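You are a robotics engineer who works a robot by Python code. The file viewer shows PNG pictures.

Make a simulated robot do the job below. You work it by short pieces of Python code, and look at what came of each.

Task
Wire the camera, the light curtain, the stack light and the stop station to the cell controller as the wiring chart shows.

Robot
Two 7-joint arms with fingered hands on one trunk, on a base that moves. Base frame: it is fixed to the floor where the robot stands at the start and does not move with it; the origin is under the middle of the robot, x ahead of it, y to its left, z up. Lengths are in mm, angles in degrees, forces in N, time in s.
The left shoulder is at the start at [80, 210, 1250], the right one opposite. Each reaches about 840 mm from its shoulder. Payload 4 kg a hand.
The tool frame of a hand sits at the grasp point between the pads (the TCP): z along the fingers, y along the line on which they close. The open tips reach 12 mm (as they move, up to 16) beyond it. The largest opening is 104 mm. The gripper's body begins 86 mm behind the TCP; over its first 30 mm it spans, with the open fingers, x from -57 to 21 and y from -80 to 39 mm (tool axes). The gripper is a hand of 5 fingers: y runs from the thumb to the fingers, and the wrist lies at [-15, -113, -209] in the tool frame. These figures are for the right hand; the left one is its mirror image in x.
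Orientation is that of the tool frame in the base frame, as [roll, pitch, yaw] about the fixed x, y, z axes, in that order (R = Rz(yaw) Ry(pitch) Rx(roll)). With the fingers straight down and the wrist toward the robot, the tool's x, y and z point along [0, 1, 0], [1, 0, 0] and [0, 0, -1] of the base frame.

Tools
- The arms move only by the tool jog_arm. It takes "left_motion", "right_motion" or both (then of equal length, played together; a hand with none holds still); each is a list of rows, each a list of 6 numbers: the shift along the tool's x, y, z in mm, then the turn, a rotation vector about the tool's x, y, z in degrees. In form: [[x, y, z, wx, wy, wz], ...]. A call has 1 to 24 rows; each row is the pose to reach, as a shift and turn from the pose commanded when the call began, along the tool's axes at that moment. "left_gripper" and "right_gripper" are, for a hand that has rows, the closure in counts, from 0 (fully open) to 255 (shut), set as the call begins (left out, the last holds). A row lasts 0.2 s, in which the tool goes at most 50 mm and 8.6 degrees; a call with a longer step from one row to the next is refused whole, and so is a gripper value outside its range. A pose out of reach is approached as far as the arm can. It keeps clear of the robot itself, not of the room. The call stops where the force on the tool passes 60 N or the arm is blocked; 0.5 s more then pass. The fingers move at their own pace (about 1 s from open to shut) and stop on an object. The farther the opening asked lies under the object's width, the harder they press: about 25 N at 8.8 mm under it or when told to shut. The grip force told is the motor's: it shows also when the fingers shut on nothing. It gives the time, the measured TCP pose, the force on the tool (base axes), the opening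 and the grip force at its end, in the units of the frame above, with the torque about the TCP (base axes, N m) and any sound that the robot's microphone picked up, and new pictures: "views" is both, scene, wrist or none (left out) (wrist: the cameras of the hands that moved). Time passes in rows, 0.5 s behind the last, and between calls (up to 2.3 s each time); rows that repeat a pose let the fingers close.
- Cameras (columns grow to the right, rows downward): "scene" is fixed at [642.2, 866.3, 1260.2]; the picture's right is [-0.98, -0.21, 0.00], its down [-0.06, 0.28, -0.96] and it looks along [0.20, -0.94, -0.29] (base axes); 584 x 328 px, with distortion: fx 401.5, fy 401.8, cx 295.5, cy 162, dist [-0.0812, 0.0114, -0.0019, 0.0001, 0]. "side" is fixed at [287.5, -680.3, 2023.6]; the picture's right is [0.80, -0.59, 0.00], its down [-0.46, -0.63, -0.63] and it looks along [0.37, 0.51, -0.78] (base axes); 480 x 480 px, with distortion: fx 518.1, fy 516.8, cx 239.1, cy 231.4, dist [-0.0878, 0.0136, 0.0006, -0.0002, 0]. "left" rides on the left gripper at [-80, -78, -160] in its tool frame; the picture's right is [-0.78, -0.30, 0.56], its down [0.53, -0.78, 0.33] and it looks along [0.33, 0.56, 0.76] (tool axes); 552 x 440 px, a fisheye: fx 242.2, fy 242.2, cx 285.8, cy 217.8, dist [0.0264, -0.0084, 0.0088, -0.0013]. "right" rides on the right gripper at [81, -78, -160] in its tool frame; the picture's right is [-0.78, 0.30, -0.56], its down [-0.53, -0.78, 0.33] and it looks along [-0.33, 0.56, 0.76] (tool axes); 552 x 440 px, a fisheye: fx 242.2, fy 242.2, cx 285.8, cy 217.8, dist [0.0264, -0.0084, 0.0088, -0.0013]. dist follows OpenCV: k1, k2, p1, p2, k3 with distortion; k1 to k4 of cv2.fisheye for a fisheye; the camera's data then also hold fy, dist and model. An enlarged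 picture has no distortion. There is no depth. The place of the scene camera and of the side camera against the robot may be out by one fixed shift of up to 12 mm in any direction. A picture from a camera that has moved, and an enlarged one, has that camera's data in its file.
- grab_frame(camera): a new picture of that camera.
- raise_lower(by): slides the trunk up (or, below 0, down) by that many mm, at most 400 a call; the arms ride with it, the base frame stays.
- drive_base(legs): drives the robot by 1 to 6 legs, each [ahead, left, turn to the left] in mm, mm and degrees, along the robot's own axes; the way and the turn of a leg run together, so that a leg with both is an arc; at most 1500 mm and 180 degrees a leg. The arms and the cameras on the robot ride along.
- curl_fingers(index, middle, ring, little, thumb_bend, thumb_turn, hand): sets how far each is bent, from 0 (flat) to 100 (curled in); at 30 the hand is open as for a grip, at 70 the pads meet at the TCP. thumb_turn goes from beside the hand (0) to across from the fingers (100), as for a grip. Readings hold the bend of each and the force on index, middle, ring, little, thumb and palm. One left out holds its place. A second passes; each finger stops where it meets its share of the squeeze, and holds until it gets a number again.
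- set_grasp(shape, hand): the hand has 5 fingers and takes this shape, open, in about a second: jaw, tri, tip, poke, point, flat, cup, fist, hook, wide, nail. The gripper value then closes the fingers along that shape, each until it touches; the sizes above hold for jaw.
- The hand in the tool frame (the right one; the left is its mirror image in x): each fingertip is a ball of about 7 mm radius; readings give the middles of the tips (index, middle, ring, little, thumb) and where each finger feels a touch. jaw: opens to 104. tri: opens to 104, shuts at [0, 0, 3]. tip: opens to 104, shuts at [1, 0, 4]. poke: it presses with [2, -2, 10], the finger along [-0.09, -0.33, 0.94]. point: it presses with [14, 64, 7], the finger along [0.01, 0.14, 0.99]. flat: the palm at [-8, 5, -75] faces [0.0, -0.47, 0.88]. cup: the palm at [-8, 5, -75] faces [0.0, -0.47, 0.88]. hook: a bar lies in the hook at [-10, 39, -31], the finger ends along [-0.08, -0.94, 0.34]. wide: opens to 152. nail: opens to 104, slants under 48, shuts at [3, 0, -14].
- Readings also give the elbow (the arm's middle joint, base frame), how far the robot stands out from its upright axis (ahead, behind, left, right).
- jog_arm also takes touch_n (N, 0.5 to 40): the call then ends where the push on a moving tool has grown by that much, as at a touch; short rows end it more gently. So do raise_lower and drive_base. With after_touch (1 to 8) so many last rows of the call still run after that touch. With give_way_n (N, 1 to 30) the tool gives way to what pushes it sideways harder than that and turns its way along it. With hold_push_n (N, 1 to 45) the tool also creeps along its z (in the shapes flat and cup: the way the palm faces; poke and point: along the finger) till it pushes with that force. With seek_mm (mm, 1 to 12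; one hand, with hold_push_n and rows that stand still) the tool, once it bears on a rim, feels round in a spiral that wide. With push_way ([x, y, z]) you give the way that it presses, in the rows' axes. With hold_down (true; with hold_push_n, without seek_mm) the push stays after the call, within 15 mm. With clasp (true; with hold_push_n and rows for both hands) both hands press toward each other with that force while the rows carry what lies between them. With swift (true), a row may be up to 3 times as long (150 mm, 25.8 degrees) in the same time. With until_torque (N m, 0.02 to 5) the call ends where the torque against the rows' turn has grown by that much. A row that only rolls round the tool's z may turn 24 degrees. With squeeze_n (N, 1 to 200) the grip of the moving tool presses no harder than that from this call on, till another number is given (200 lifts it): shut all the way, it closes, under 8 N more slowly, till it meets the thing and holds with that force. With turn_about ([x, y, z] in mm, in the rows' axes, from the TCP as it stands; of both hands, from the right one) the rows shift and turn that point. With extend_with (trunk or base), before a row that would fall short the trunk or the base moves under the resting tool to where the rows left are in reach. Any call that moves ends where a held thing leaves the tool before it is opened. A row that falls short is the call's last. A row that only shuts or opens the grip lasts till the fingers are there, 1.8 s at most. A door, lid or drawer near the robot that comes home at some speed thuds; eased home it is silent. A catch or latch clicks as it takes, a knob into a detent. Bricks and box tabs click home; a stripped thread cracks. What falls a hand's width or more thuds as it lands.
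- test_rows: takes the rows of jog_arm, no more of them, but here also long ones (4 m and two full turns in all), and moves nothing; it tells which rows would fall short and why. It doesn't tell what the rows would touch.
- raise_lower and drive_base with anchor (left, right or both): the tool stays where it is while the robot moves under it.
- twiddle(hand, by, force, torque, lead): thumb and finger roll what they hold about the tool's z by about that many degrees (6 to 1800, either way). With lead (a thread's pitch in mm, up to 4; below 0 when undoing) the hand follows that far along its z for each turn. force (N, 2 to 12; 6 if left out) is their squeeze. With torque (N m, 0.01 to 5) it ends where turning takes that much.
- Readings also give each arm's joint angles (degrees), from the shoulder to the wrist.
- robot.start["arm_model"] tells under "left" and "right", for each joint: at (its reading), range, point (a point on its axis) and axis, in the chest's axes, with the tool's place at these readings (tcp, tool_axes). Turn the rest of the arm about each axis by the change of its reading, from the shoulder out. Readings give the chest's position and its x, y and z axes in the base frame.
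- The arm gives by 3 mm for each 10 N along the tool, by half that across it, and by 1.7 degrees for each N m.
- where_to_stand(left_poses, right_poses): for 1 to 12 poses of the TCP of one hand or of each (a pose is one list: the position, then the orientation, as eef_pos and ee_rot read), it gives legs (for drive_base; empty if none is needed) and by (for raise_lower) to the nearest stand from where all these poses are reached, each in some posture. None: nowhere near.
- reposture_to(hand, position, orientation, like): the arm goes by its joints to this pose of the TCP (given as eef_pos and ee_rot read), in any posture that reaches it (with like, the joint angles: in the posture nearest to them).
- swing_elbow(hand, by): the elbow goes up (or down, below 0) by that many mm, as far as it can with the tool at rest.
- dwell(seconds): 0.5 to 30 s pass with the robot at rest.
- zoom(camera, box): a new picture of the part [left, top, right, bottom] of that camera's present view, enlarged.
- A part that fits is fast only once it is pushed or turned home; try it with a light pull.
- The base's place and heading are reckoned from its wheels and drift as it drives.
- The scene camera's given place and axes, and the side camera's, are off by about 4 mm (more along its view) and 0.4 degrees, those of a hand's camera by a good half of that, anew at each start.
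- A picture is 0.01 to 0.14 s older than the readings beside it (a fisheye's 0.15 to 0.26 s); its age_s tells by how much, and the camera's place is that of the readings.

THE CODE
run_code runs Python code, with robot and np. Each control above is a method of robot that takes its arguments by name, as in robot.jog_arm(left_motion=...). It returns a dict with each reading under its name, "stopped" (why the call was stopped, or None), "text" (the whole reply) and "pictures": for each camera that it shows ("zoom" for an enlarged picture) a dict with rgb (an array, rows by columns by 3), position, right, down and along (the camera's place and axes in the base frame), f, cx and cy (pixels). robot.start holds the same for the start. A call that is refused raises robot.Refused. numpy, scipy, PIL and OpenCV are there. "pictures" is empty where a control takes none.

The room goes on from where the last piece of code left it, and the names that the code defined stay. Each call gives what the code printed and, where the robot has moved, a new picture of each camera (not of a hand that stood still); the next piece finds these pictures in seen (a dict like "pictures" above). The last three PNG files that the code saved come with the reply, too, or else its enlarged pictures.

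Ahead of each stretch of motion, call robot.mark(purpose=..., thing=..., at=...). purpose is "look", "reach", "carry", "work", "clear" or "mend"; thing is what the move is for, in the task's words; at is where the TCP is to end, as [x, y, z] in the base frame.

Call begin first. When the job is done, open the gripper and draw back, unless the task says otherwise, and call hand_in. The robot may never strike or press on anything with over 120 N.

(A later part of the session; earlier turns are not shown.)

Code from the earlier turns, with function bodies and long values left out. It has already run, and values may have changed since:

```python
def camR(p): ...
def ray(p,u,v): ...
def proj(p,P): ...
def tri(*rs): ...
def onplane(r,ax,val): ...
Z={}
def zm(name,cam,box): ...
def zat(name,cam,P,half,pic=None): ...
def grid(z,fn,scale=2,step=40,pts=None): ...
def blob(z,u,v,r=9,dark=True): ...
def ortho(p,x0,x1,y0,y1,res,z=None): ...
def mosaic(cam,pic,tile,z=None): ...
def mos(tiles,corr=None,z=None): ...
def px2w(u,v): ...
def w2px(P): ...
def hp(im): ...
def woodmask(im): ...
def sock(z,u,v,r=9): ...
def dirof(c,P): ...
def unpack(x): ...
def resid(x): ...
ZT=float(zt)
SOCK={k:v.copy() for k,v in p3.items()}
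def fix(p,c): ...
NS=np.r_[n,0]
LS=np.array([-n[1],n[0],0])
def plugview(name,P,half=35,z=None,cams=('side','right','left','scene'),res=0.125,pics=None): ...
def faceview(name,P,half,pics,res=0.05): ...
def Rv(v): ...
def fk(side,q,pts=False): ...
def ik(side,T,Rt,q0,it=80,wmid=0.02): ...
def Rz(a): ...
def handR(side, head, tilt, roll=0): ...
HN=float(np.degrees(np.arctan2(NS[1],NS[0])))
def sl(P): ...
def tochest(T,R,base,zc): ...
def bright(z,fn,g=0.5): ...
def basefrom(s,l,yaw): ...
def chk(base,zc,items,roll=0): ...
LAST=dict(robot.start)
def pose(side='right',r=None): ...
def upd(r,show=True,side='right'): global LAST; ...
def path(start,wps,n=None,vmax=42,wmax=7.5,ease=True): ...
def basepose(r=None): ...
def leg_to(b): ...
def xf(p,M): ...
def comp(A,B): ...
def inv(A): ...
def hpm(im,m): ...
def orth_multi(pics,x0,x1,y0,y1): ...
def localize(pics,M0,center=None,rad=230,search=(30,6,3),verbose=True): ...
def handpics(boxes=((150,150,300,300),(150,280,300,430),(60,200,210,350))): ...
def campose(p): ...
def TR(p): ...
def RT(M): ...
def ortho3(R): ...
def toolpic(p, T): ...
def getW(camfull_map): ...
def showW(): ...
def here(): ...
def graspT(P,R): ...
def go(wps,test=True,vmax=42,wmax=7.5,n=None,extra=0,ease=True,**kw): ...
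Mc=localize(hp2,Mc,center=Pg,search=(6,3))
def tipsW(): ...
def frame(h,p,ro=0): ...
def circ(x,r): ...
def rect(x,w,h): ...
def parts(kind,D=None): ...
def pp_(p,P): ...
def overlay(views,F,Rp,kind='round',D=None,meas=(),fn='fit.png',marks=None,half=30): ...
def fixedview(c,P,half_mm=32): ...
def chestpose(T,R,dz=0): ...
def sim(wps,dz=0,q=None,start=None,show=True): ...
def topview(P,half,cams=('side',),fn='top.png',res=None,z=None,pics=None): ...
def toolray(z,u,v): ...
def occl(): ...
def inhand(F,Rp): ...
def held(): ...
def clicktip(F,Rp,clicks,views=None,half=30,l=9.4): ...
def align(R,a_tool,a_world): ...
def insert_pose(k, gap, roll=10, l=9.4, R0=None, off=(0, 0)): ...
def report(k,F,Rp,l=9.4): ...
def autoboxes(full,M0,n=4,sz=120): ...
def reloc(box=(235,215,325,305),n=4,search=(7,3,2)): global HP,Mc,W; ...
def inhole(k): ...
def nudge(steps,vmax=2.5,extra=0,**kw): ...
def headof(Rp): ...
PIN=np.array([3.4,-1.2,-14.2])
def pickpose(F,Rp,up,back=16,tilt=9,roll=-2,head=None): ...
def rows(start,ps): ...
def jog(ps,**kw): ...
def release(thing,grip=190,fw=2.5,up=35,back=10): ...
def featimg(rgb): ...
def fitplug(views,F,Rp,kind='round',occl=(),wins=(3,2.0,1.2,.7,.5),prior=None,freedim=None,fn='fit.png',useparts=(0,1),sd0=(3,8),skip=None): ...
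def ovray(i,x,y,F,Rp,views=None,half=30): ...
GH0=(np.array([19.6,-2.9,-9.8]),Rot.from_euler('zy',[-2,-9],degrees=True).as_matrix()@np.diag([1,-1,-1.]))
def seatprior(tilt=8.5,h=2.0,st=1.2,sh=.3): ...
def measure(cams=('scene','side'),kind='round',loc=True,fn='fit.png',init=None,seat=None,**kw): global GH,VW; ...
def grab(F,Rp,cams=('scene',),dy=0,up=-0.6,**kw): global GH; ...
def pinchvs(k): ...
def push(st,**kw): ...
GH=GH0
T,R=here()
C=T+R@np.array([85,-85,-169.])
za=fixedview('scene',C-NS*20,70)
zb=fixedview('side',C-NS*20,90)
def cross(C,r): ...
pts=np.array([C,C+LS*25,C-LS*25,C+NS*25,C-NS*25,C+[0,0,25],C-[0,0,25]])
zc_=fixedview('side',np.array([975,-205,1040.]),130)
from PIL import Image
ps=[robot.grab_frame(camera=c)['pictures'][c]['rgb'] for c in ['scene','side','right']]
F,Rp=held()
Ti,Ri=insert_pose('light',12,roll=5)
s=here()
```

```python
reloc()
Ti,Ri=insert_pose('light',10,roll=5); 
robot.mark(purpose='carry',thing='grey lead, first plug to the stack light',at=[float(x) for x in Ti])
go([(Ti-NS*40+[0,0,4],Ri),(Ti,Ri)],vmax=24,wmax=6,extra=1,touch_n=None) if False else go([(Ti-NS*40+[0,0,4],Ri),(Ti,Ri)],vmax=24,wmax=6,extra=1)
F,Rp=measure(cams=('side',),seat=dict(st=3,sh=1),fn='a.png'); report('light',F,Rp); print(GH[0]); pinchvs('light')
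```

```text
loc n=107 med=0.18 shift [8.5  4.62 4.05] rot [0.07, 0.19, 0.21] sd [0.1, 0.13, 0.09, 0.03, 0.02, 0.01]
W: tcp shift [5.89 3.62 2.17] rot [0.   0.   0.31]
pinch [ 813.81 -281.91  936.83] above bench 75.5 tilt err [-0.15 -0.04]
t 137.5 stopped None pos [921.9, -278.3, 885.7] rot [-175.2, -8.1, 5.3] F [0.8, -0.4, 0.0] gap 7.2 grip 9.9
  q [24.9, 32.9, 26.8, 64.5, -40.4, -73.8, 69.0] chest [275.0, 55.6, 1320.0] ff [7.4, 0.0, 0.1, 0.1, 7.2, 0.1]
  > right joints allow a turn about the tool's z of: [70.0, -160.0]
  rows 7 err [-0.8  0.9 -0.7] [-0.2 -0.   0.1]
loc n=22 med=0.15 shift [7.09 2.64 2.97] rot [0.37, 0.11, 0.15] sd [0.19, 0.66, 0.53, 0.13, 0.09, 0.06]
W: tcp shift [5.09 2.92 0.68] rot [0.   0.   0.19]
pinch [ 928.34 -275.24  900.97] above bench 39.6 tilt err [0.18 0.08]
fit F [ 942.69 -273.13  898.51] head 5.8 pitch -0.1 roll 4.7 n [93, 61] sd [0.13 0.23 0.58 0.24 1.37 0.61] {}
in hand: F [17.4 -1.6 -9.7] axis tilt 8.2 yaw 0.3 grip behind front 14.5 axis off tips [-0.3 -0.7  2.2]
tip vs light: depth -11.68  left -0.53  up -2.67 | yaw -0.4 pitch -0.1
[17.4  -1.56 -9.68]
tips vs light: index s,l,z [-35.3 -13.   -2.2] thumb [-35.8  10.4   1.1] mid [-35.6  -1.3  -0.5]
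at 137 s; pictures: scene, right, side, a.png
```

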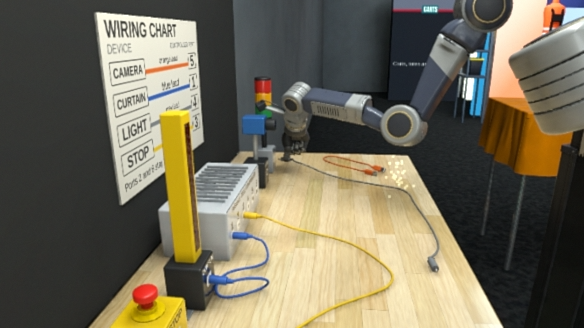

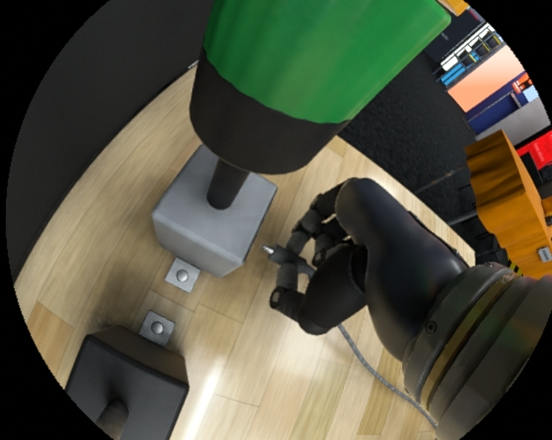

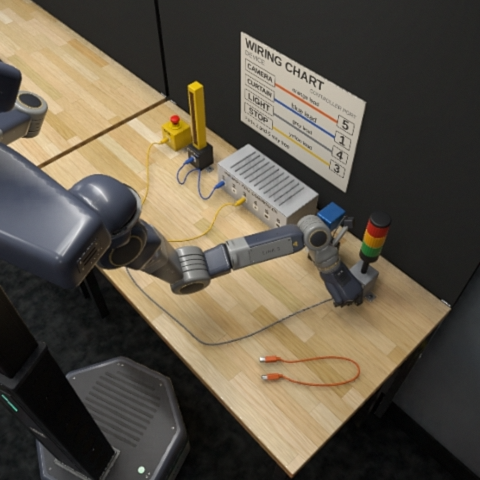

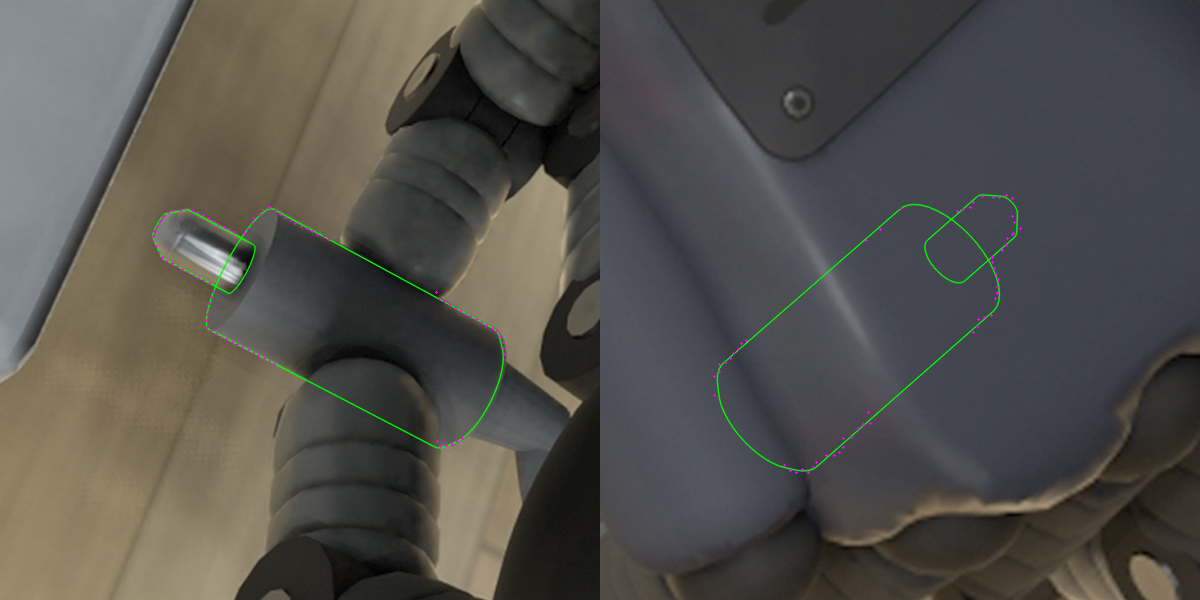

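```python
GH=(np.array([17.59,-1.83,-10.11]),GH[1])
F,Rp=measure(cams=('scene',),seat=dict(st=3,sh=1),fn='a.png'); report('light',F,Rp); print(GH[0]); pinchvs('light')
v=fixedview('scene',SOCK['light']-NS*15,45)
overlay([v],F,Rp,fn='b.png',marks=[SOCK['light']],half=45)
```

```text
loc n=27 med=0.12 shift [7.07 2.61 3.  ] rot [0.37, 0.1, 0.16] sd [0.18, 0.53, 0.43, 0.1, 0.08, 0.05]
W: tcp shift [5.1  2.91 0.7 ] rot [0.   0.   0.19]
pinch [ 928.35 -275.25  900.98] above bench 39.7 tilt err [0.19 0.08]
fit F [ 943.02 -272.93  898.97] head 5.5 pitch -0.5 roll 4.7 n [93, 88] sd [0.09 0.08 0.09 0.2  0.42 0.39] {}
in hand: F [ 17.8  -1.8 -10.1] axis tilt 8.6 yaw 0.7 grip behind front 14.8 axis off tips [-0.2 -1.   1.6]
tip vs light: depth -11.34  left -0.42  up -2.26 | yaw -0.7 pitch -0.5
[ 17.79  -1.76 -10.06]
tips vs light: index s,l,z [-35.3 -13.   -2.1] thumb [-35.8  10.4   1.1] mid [-35.6  -1.3  -0.5]
at 137 s; pictures: a.png, b.png
```

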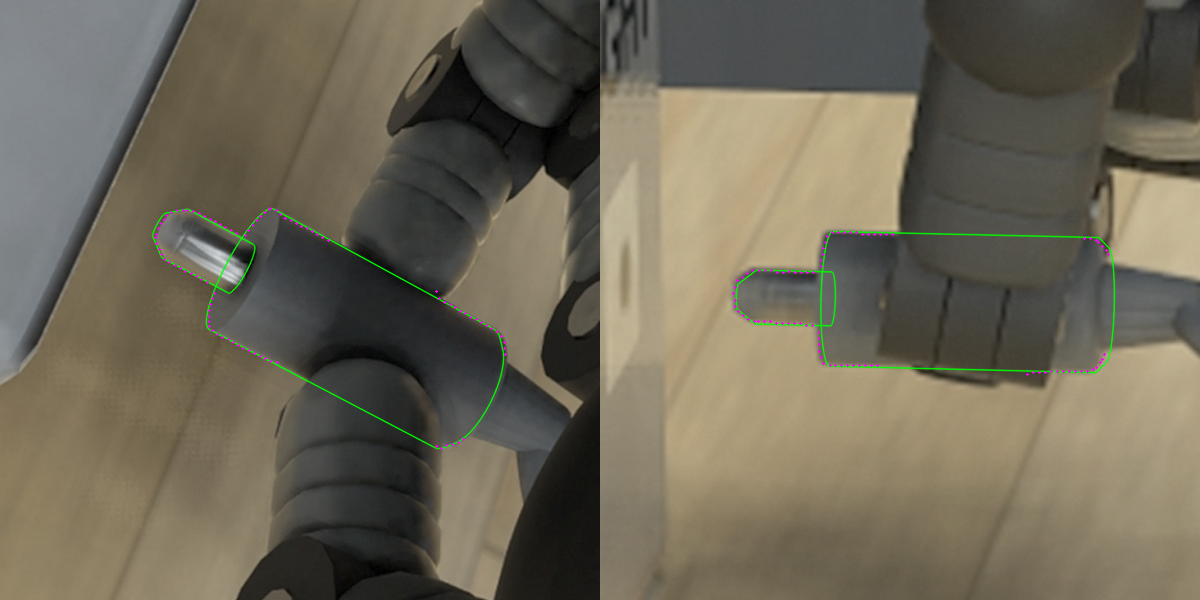

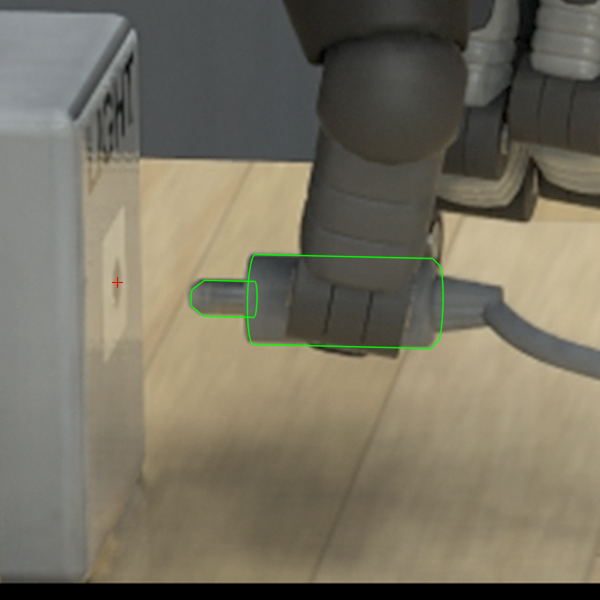

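```python
T,R=here(); robot.mark(purpose='work',thing='grey plug into the stack light socket',at=[float(x) for x in T+NS*20.7+[0,0,2.3]])
l0,z0=0.45,2.3
st=[(2.5,l0,z0*.7),(5,l0,z0),(7.5,l0,z0),(10,l0,z0),(12.5,l0,z0),(15,l0,z0),(17.5,l0+.2,z0),(20,l0+1.0,z0+.2),(22.5,l0+2.0,z0+.4),(24.5,l0+2.8,z0+.6)]
push(st,right_gripper=255,squeeze_n=15,touch_n=16)
F,Rp=measure(cams=('scene',),seat=False,fn='a.png',useparts=(0,),init=(SOCK['light']-NS*3,held()[1])); report('light',F,Rp); pinchvs('light')
```

```text
t 140.0 stopped None pos [943.7, -272.3, 888.8] rot [-175.2, -8.0, 5.2] F [-6.9, -1.3, -1.3] gap 5.0 grip 14.7
  q [25.6, 37.3, 26.0, 58.4, -42.3, -73.1, 71.1] chest [274.2, 55.1, 1319.7] ff [11.3, 0.0, 0.0, 0.0, 13.1, 0.0]
  > right joints allow a turn about the tool's z of: [50.0, -150.0]
  moved s,l,z 22.3 3.7 3.1 | force s,l,z -7.0 -0.6 -1.3 tips [5.6, 8.5, -14.0] [1.4, -9.8, -16.0]
loc n=20 med=0.21 shift [8.29 2.97 4.74] rot [0.13, -0.24, 0.11] sd [0.83, 2.05, 1.75, 0.43, 0.37, 0.28]
W: tcp shift [6.41 1.18 2.32] rot [0.   0.   0.28]
pinch [ 951.49 -270.98  905.7 ] above bench 44.4 tilt err [ 0.07 -0.22]
fit F [ 959.03 -270.64  900.87] head 12.4 pitch -1.6 roll 4.7 n [44, 61] sd [0.33 0.7  0.36 0.32 1.   1.86] {}
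in hand: F [10.2 -0.3 -8.4] axis tilt 10.1 yaw -6.2 grip behind front 7.7 axis off tips [-0.8  1.1  5.2]
tip vs light: depth 4.77  left 1.25  up -0.56 | yaw 6.2 pitch -1.6
tips vs light: index s,l,z [-9.9 -9.   3.8] thumb [-14.3   9.2   6.8] mid [-12.1   0.1   5.3]
at 140 s; pictures: scene, right, side, a.png
```

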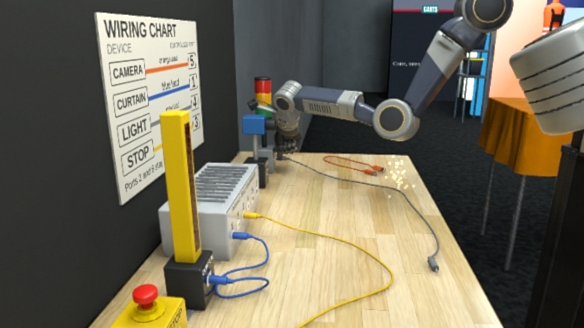

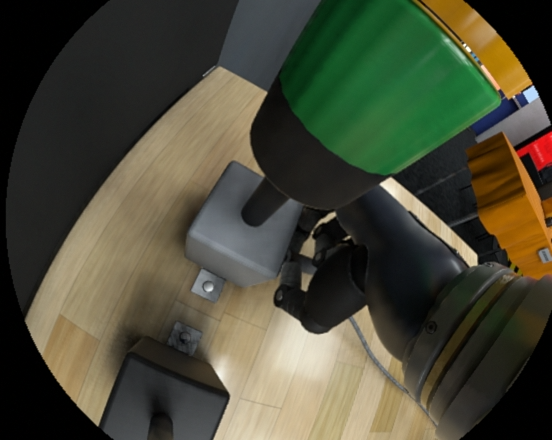

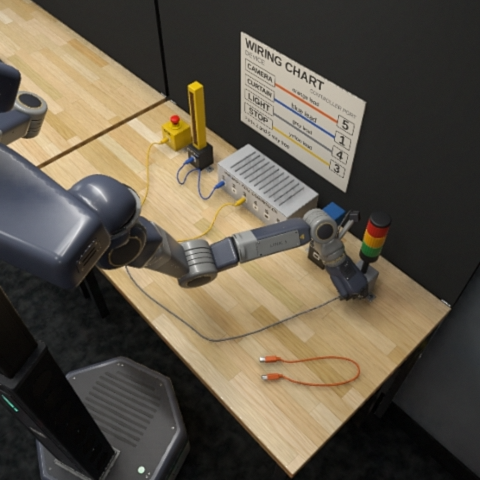

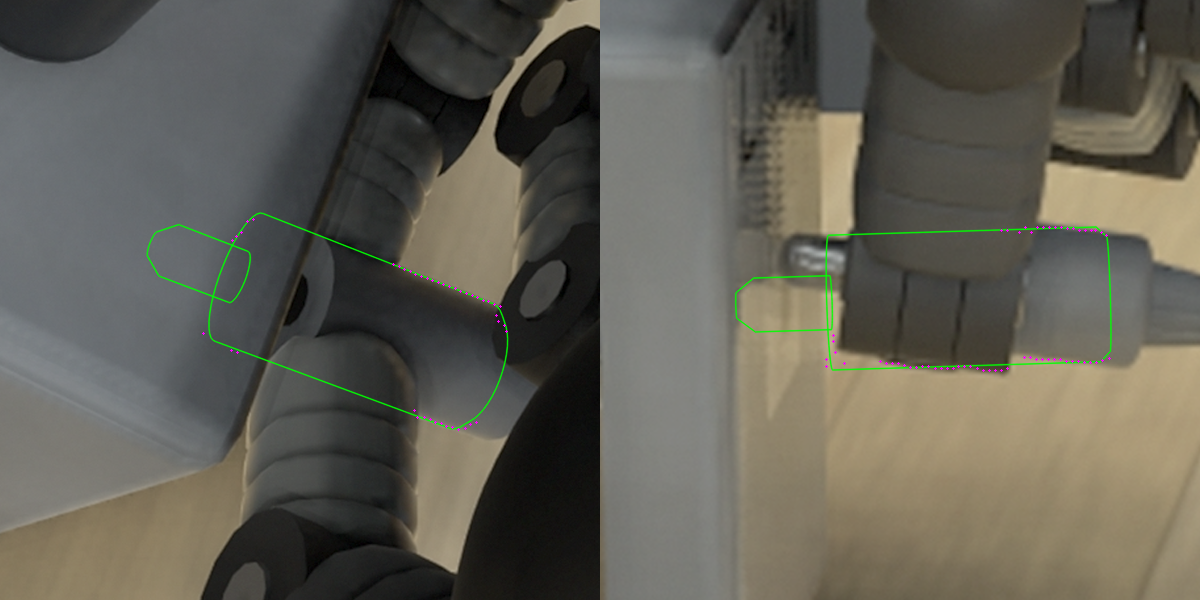

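```python
print(LAST['text'])
reloc()
F0=SOCK['light']-NS*9+[0,0,3]; 
VW=[xf(HP[1],Mc),fixedview('scene',F0-NS*7)]
F,Rp=fitplug(VW,F0,frame(HN+5,4),kind='round',occl=occl(),fn='a.png'); report('light',F,Rp); inhand(F,Rp)
v=fixedview('scene',SOCK['light']-NS*15,32)
overlay([v],F,Rp,fn='b.png',marks=[SOCK['light']],half=32)
Image.fromarray(v['rgb']).resize((1000,1000*v['rgb'].shape[0]//v['rgb'].shape[1]),Image.LANCZOS).save('c.png')
```

```text
t: 140.0
left_eef_pos: [230.6, 702.2, 1167.4]
left_ee_rot: [-179.6, 0.2, -162.1]
left_contact_force: [0.2, -0.2, 0.0]
left_ft_torque: [0.0, 0.01, -0.04]
left_finger_gap: 103.7
left_grip_force: 0.0
left_shape: jaw
left_bend: [30.0, 30.0, 30.0, 30.0, 30.0, 97.0]
left_finger forces: [0.0, 0.0, 0.0, 0.1, 0.0, 0.1]
left_fingertips: [[-6.4, 58.4, 3.7], [10.4, 59.2, 3.8], [28.3, 59.9, 0.5], [43.8, 57.0, -18.8], [0.1, -59.4, 1.7]]
left_joint angles: [13.7, 73.4, 63.7, 108.6, -60.2, -88.8, -30.8]
left_elbow: [466.9, 454.1, 1226.3]
right_eef_pos: [943.7, -272.3, 888.8]
right_ee_rot: [-175.2, -8.0, 5.2]
right_contact_force: [-6.9, -1.3, -1.3]
right_ft_torque: [-0.02, -0.1, 0.01]
right_finger_gap: 5.0
right_grip_force: 14.7
right_shape: nail
right_bend: [75.0, 100.0, 100.0, 100.0, 50.0, 100.0]
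right_finger forces: [11.3, 0.0, 0.0, 0.0, 13.1, 0.0]
right_fingertips: [[5.6, 8.5, -14.0], [-8.4, -1.6, -58.4], [-24.4, -3.3, -66.6], [-36.6, -6.0, -71.1], [1.4, -9.8, -16.0]]
right_touch: [[2.8, 5.4, -12.0], -, -, -, [2.8, -7.2, -14.5]]
right_joint angles: [25.6, 37.3, 26.0, 58.4, -42.3, -73.1, 71.1]
right_elbow: [607.3, -80.7, 1072.6]
right joints allow a turn about the tool's z of: [50.0, -150.0]
trunk travel left (down, up): [-695.0, 145.0]
robot x, y, heading: [275.2, 53.4, 28.4]
stands out: [487.0, 270.0, 671.0, 658.0]
chest position: [274.2, 55.1, 1319.7]
chest axes: [[0.8823, 0.4708, -0.0016], [-0.4708, 0.8823, -0.0003], [0.0012, 0.001, 1.0]]
loc n=30 med=0.13 shift [9.03 2.2  2.41] rot [0.24, 0.2, 0.07] sd [0.35, 1.04, 0.77, 0.22, 0.16, 0.13]
W: tcp shift [5.48 1.71 0.55] rot [0.   0.   0.23]
pinch [ 950.56 -270.45  903.94] above bench 42.6 tilt err [0.18 0.01]
fit F [ 954.56 -268.26  905.26] head 17.2 pitch 9.0 roll -0.7 n [54, 77] sd [0.21 0.37 0.17 0.23 0.53 1.1 ] {}
tip vs light: depth 0.35  left 4.86  up 5.56 | yaw 10.9 pitch 9.0
in hand: F [  7.7  -3.1 -14.8] axis tilt -0.2 yaw -11.7 grip behind front 4.6 axis off tips [-0.3 -1.5  0.2]
at 140 s; pictures: a.png, b.png, c.png
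```

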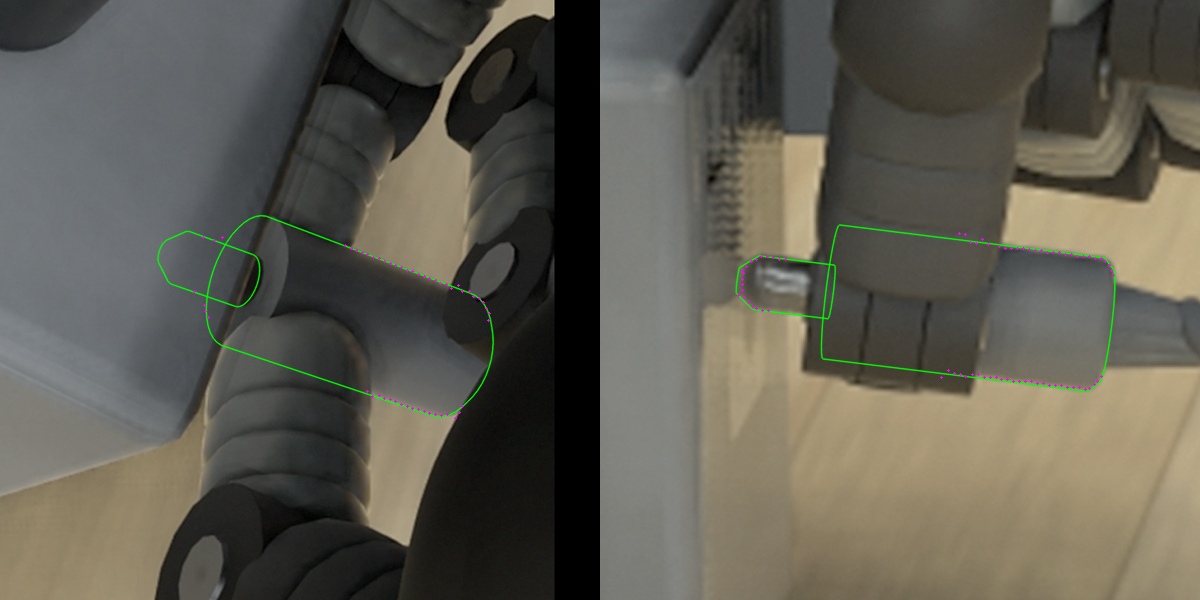

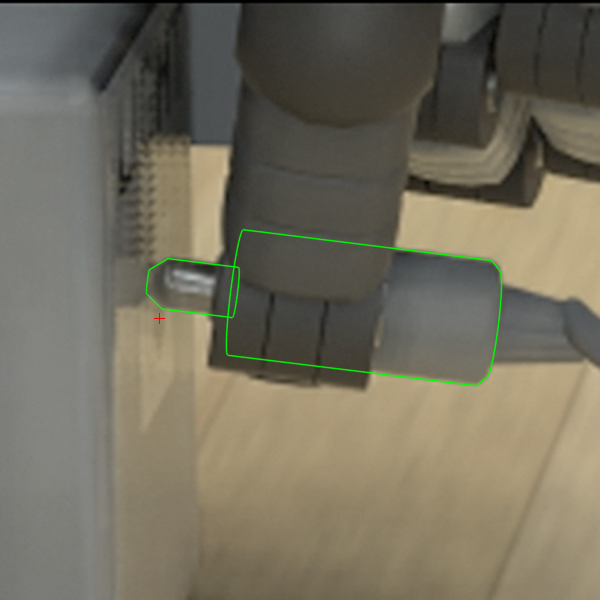

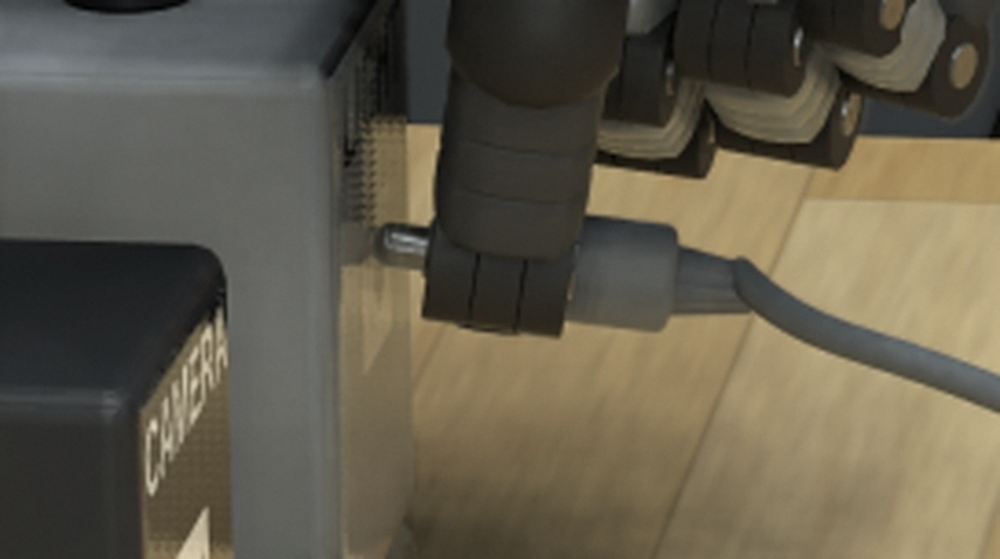

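```python
GH=inhand(F,Rp)
T,R=here(); P=T+R@PIN
Rq=handR('right',HN-3,9,-2)
Pc=P-NS*90-LS*10; Pc[2]=ZT+8.2
Tq=graspT(Pc,Rq)
robot.mark(purpose='mend',thing='grey plug, laid down to grip it farther back',at=[float(x) for x in Tq])
go([(T-NS*20,R),(T-NS*60-LS*5+[0,0,-10],R),(Tq+[0,0,7],Rq)],vmax=22,wmax=5,extra=1)
F,Rp=measure(cams=('scene',),seat=False,fn='a.png'); report('light',F,Rp)
print(LAST['right_fingertips'])
```

```text
in hand: F [  7.7  -3.1 -14.8] axis tilt -0.2 yaw -11.7 grip behind front 4.6 axis off tips [-0.3 -1.5  0.2]
t 141.5 stopped None pos [857.3, -294.6, 863.5] rot [177.8, -9.2, 3.2] F [0.7, 1.3, 0.5] gap 4.9 grip 15.3
  q [21.2, 19.1, 27.0, 75.6, -42.9, -71.4, 75.8] chest [274.5, 54.1, 1320.2] ff [12.3, 0.1, 0.0, 0.0, 12.5, 0.0]
  > right joints allow a turn about the tool's z of: [120.0, -230.0]
  rows 6 err [ 1.8 -1.4  2. ] [-0.2 -0.2 -0.1]
loc n=48 med=0.28 shift [10.33  3.85  3.84] rot [0.25, 0.27, 0.16] sd [0.42, 0.28, 0.35, 0.08, 0.13, 0.02]
W: tcp shift [7.62 3.12 2.06] rot [0.   0.   0.28]
pinch [ 865.91 -289.67  880.06] above bench 18.7 tilt err [0.15 0.23]
fit F [ 872.36 -289.11  880.66] head 2.4 pitch 8.6 roll -5.3 n [79, 79] sd [0.1  0.13 0.13 0.21 0.39 0.43] {}
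in hand: F [  9.9  -1.4 -13.8] axis tilt 0.7 yaw 1.1 grip behind front 5.0 axis off tips [-0.  -0.2  1.2]
tip vs light: depth -83.45  left -9.41  up -19.09 | yaw -3.8 pitch 8.6
[[5.6, 8.5, -14.0], [-8.4, -1.6, -58.4], [-24.4, -3.3, -66.6], [-36.6, -6.0, -71.1], [4.3, -11.1, -16.1]]
at 142 s; pictures: scene, right, side, a.png
```

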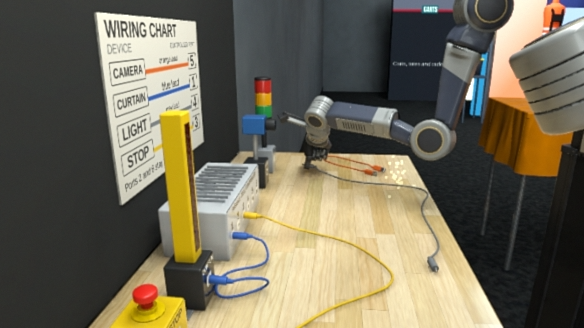

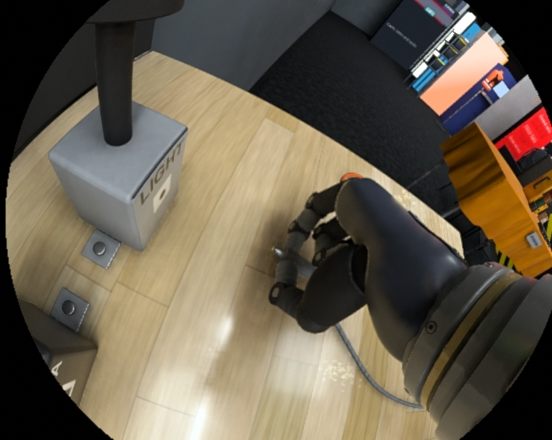

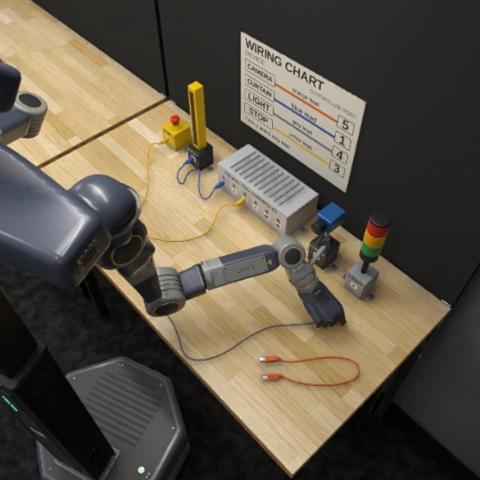

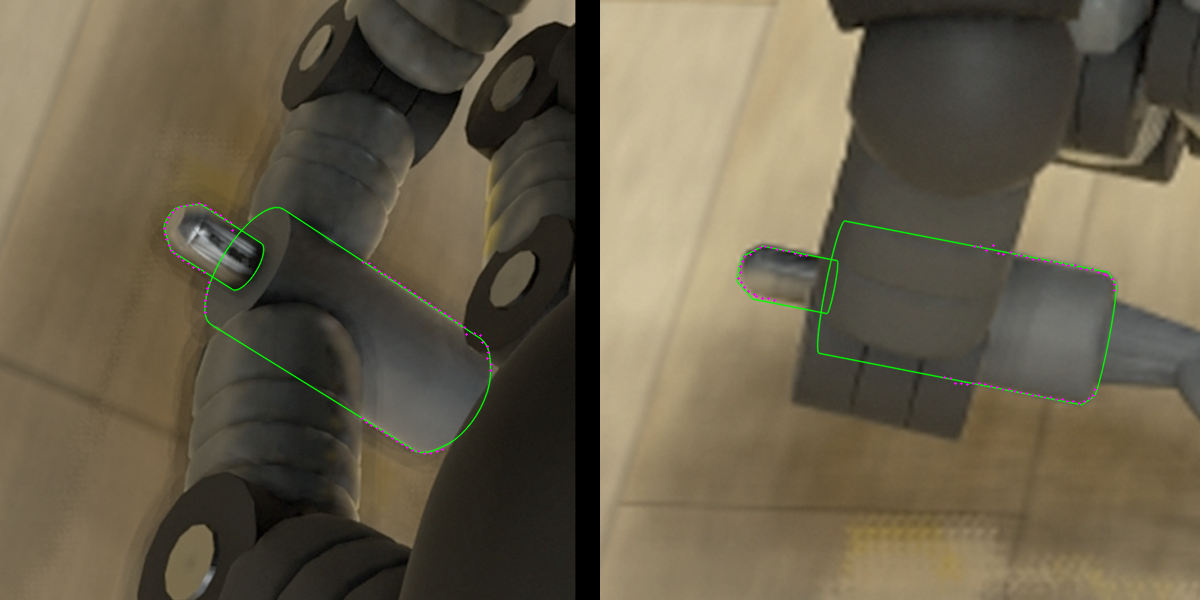

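```python
import cv2
def markview(v,pts,half,size=500):
    # crop about pts[0]
    pass
zr=xf(zm('t','right',(130,150,200,230)),Mc)
vs=[zr,fixedview('side',SOCK['light'],35),fixedview('scene',SOCK['light'],35)]
overlay(vs,SOCK['light']+NS*7+[0,0,-0],frame(HN,0),fn='b.png',marks=[SOCK['light']],half=22)
```

```text
at 142 s; pictures: b.png
```

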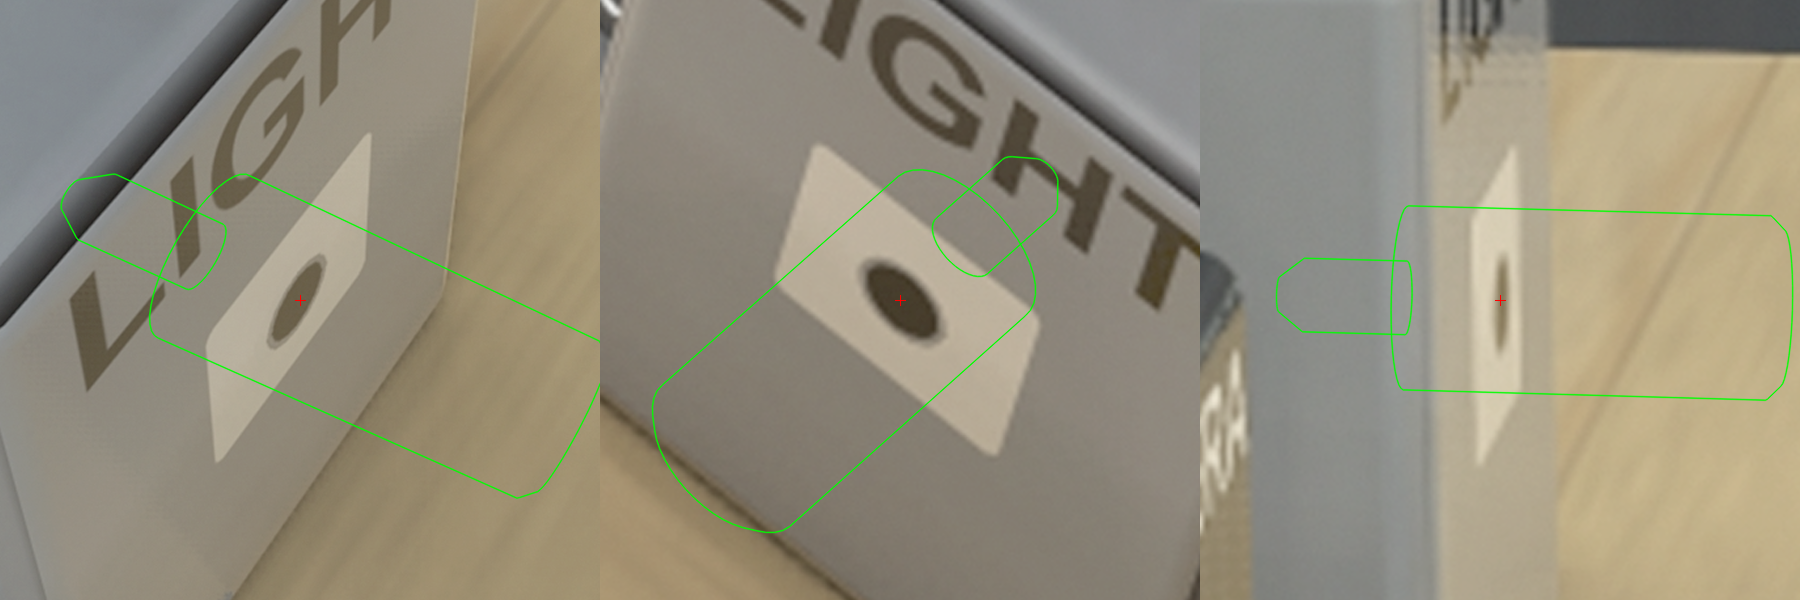

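```python
T,R=here(); h=(T+R@PIN)[2]-ZT
T1=T+[0,0,9.0-h]
go([(T1,R)],vmax=4,touch_n=4)
a=Rp[:,0].copy(); a[2]=0; a/=np.linalg.norm(a)
T,R=here()
jog([(T,R),(T-a*3,R),(T-a*8,R),(T-a*11.5,R),(T-a*11.5,R)],right_gripper=207)
reloc()
F0=F.copy(); F0[2]=ZT+6.75
F,Rp=measure(cams=('scene',),seat=False,loc=False,init=(F0,frame(headof(Rp),0)),fn='a.png'); print(F[2]-ZT)
print(LAST['right_fingertips'])
```

```text
t 142.8 stopped None pos [858.2, -293.5, 855.4] rot [178.0, -9.1, 3.2] F [0.0, -0.1, 0.5] gap 5.0 grip 15.3
  q [21.4, 18.9, 27.0, 73.9, -43.2, -70.0, 77.0] chest [274.4, 54.2, 1320.2] ff [11.8, 0.0, 0.0, 0.0, 12.8, 0.0]
  > right joints allow a turn about the tool's z of: [110.0, -230.0]
  rows 3 err [0.9 1.1 1.6] [0.2 0.1 0. ]
t 144.8 stopped None pos [846.5, -293.5, 854.7] rot [178.0, -9.2, 3.2] F [-0.4, 0.5, 0.0] gap 20.2 grip 0.1
  q [20.8, 16.6, 27.1, 76.5, -42.1, -70.4, 76.8] chest [274.3, 54.1, 1320.2] ff [0.1, 0.0, 0.1, 0.0, 0.2, 0.0]
  > right joints allow a turn about the tool's z of: [120.0, -230.0]
loc n=54 med=0.19 shift [8.69 2.77 3.  ] rot [0.25, 0.06, 0.15] sd [0.18, 0.2, 0.22, 0.06, 0.06, 0.02]
W: tcp shift [6.65 1.4  0.22] rot [0.   0.   0.23]
pinch [ 854.14 -290.34  869.43] above bench 8.1 tilt err [0.   0.09]
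fit F [ 870.71 -293.16  867.62] head -14.6 pitch -0.2 roll -0.1 n [124, 79] sd [0.08 0.11 0.1  0.25 0.63 0.52] {}
in hand: F [19.3  2.4 -9.7] axis tilt 9.6 yaw 17.9 grip behind front 17.0 axis off tips [ 0.4 -2.4  2.4]
6.284335030368538
[[3.2, 17.0, -14.4], [-7.2, -3.5, -46.4], [-24.6, -6.9, -54.8], [-36.2, -8.5, -62.6], [2.8, -17.6, -15.3]]
at 145 s; pictures: scene, right, side, a.png
```

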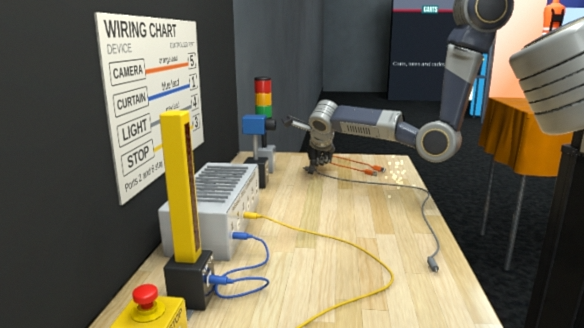

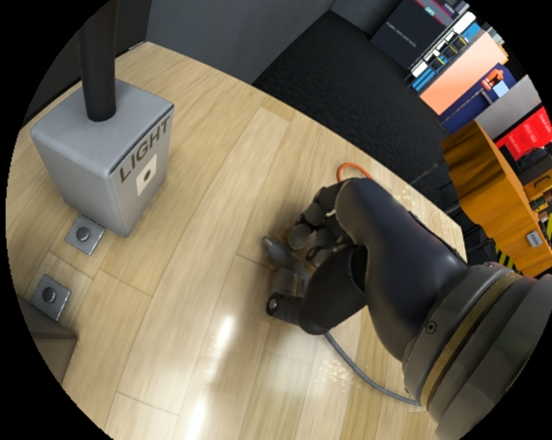

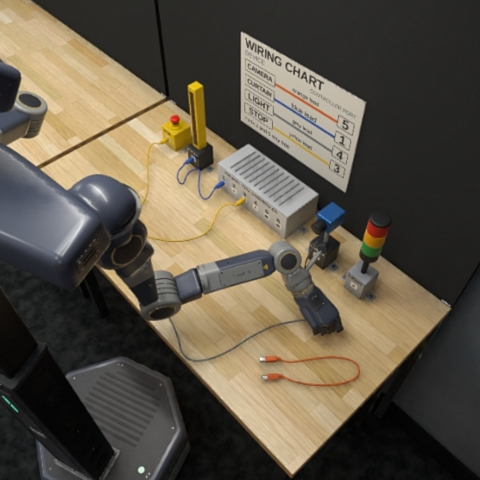

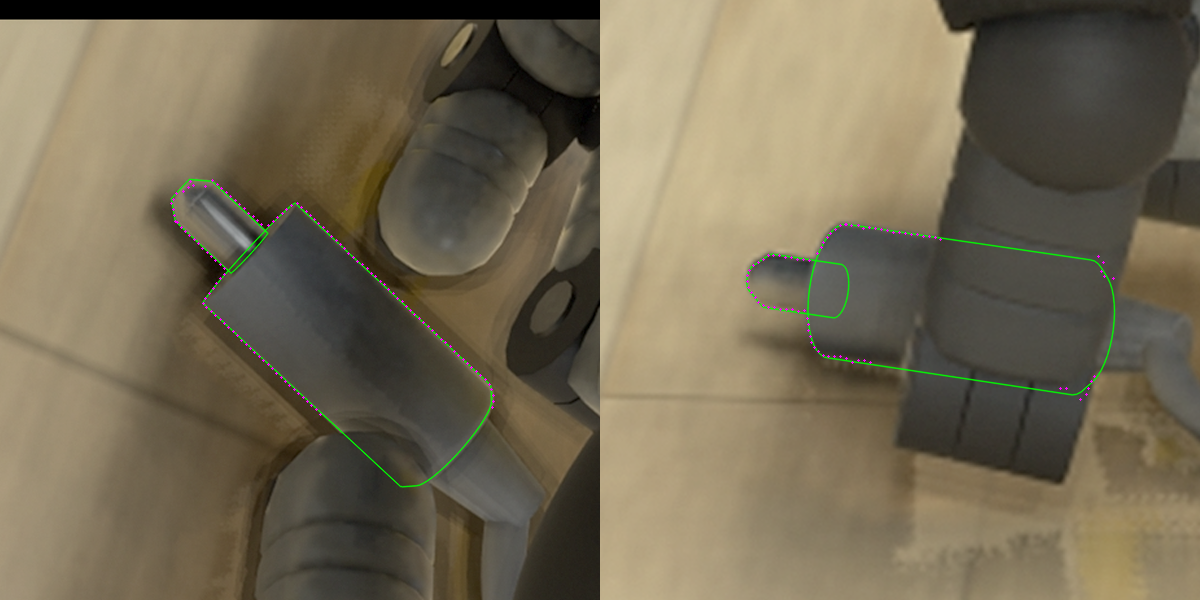

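```python
Tp,Rq=pickpose(F,Rp,-0.3,back=18,head=-12)
robot.mark(purpose='mend',thing='grey plug, gripped anew',at=[float(x) for x in Tp])
go([(Tp,Rq)],vmax=4,wmax=6,extra=1)
reloc(n=3); T,R=here(); h=(T+R@PIN)[2]-ZT
F1,Rp1=measure(cams=('scene',),seat=False,loc=False,init=(F,Rp),fn='b.png')
```

```text
t 145.9 stopped None pos [844.5, -290.9, 854.2] rot [177.8, -9.3, -11.5] F [0.3, -0.3, 0.5] gap 20.1 grip 0.1
  q [19.5, 22.0, 27.9, 70.3, -48.8, -78.8, 91.2] chest [274.5, 54.3, 1320.2] ff [0.0, 0.1, 0.0, 0.0, 0.4, 0.0]
  > right joints allow a turn about the tool's z of: [100.0, -250.0]
  rows 4 err [-0.7  0.6 -0.3] [-0.2 -0.3  0.4]
loc n=62 med=0.29 shift [9.13 2.35 2.48] rot [0.23, 0.14, 0.25] sd [0.12, 0.24, 0.19, 0.05, 0.03, 0.02]
W: tcp shift [6.   0.93 0.51] rot [0.   0.   0.33]
pinch [ 851.89 -288.47  869.22] above bench 7.9 tilt err [0.08 0.07]
fit F [ 870.82 -293.09  867.72] head -15.8 pitch -1.0 roll -0.2 n [126, 67] sd [0.08 0.11 0.12 0.22 0.43 0.44] {}
in hand: F [22.4 -0.5 -9.5] axis tilt 10.5 yaw 4.3 grip behind front 19.9 axis off tips [-0.2 -1.7  1.7]
at 146 s; pictures: scene, right, side, b.png
```

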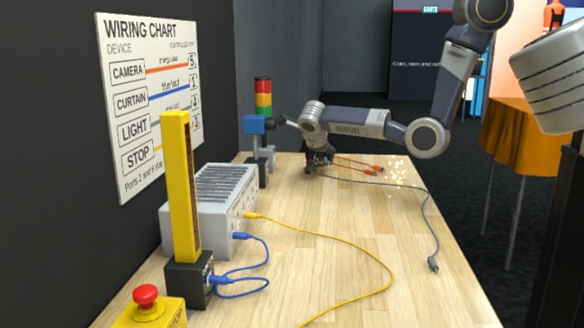

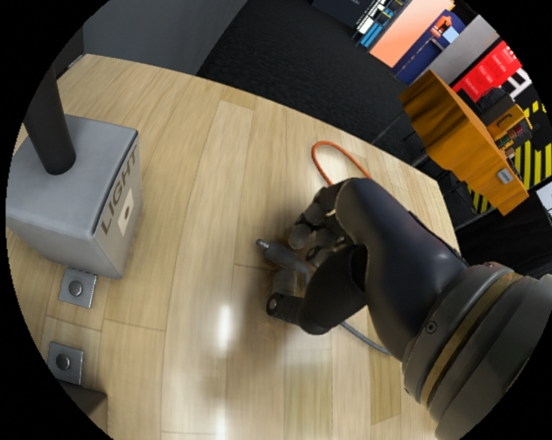

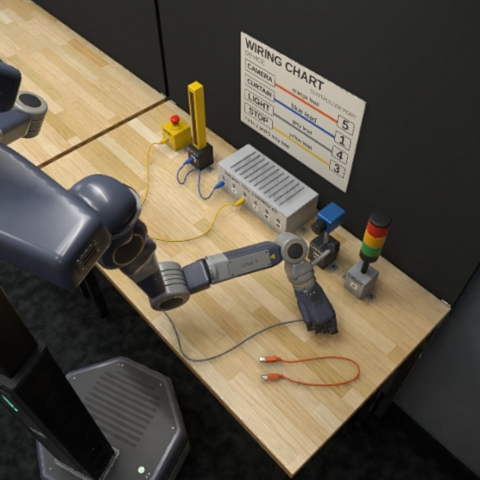

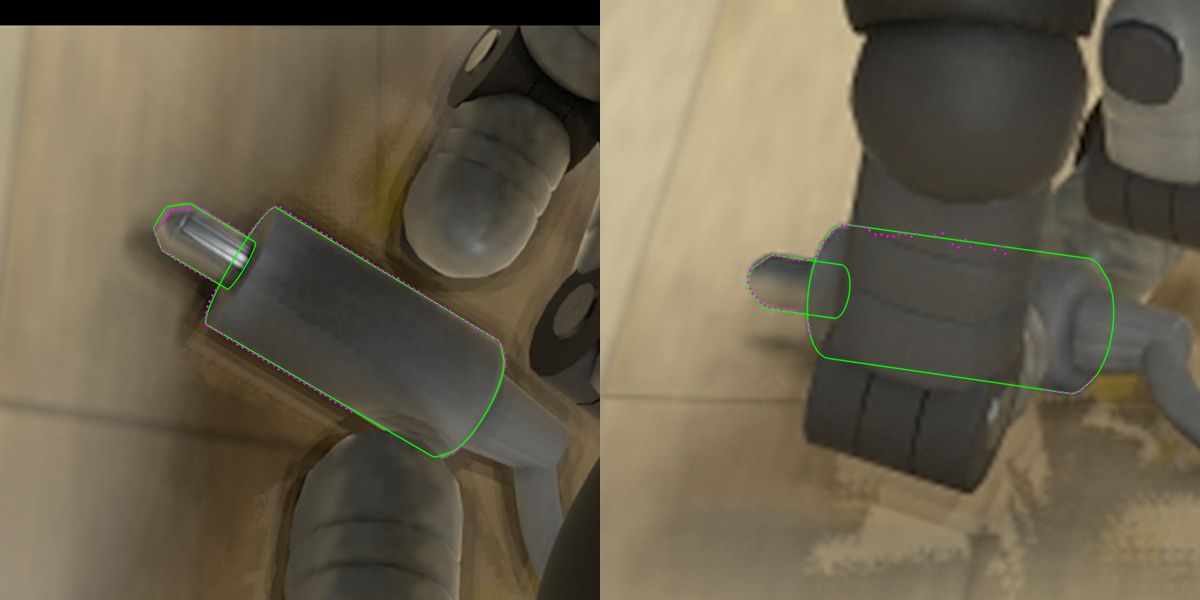

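```python
T,R=here(); T1=T+Rp1[:,0]*1.0+[0,0,-0.5]
jog([(T1,R)]*4,right_gripper=255,squeeze_n=10); print(LAST['right_fingertips'])
GH=(GH0[0]+[1.5,0,0],GH0[1])
F,Rp=measure(cams=('scene',),fn='a.png',seat=dict(st=3,sh=1))
```

```text
t 147.1 stopped None pos [846.1, -292.5, 853.2] rot [177.9, -9.3, -11.9] F [-0.1, -0.6, 0.8] gap 9.0 grip 10.5
  q [19.6, 22.4, 28.0, 69.6, -49.1, -79.0, 91.7] chest [274.5, 54.2, 1320.2] ff [7.1, 0.0, 0.0, 0.0, 7.0, 0.1]
  > right joints allow a turn about the tool's z of: [100.0, -250.0]
[[3.0, 9.9, -14.7], [-8.2, -4.0, -51.5], [-25.7, -7.1, -59.0], [-35.1, -7.9, -65.1], [1.5, -13.5, -15.6]]
loc n=66 med=0.31 shift [8.47 0.56 2.86] rot [0.14, 0.11, 0.08] sd [0.14, 0.3, 0.23, 0.06, 0.04, 0.02]
W: tcp shift [5.   1.9  0.85] rot [0.   0.   0.17]
pinch [ 852.5  -289.13  868.56] above bench 7.2 tilt err [-0.03  0.21]
fit F [ 870.6  -293.17  867.61] head -13.6 pitch -1.6 roll -2.1 n [96, 66] sd [0.08 0.11 0.13 0.22 0.43 0.48] {}
in hand: F [ 21.5  -1.1 -10.3] axis tilt 10.9 yaw 1.5 grip behind front 19.9 axis off tips [-0.2  0.2  1.1]
at 147 s; pictures: scene, right, side, a.png
```

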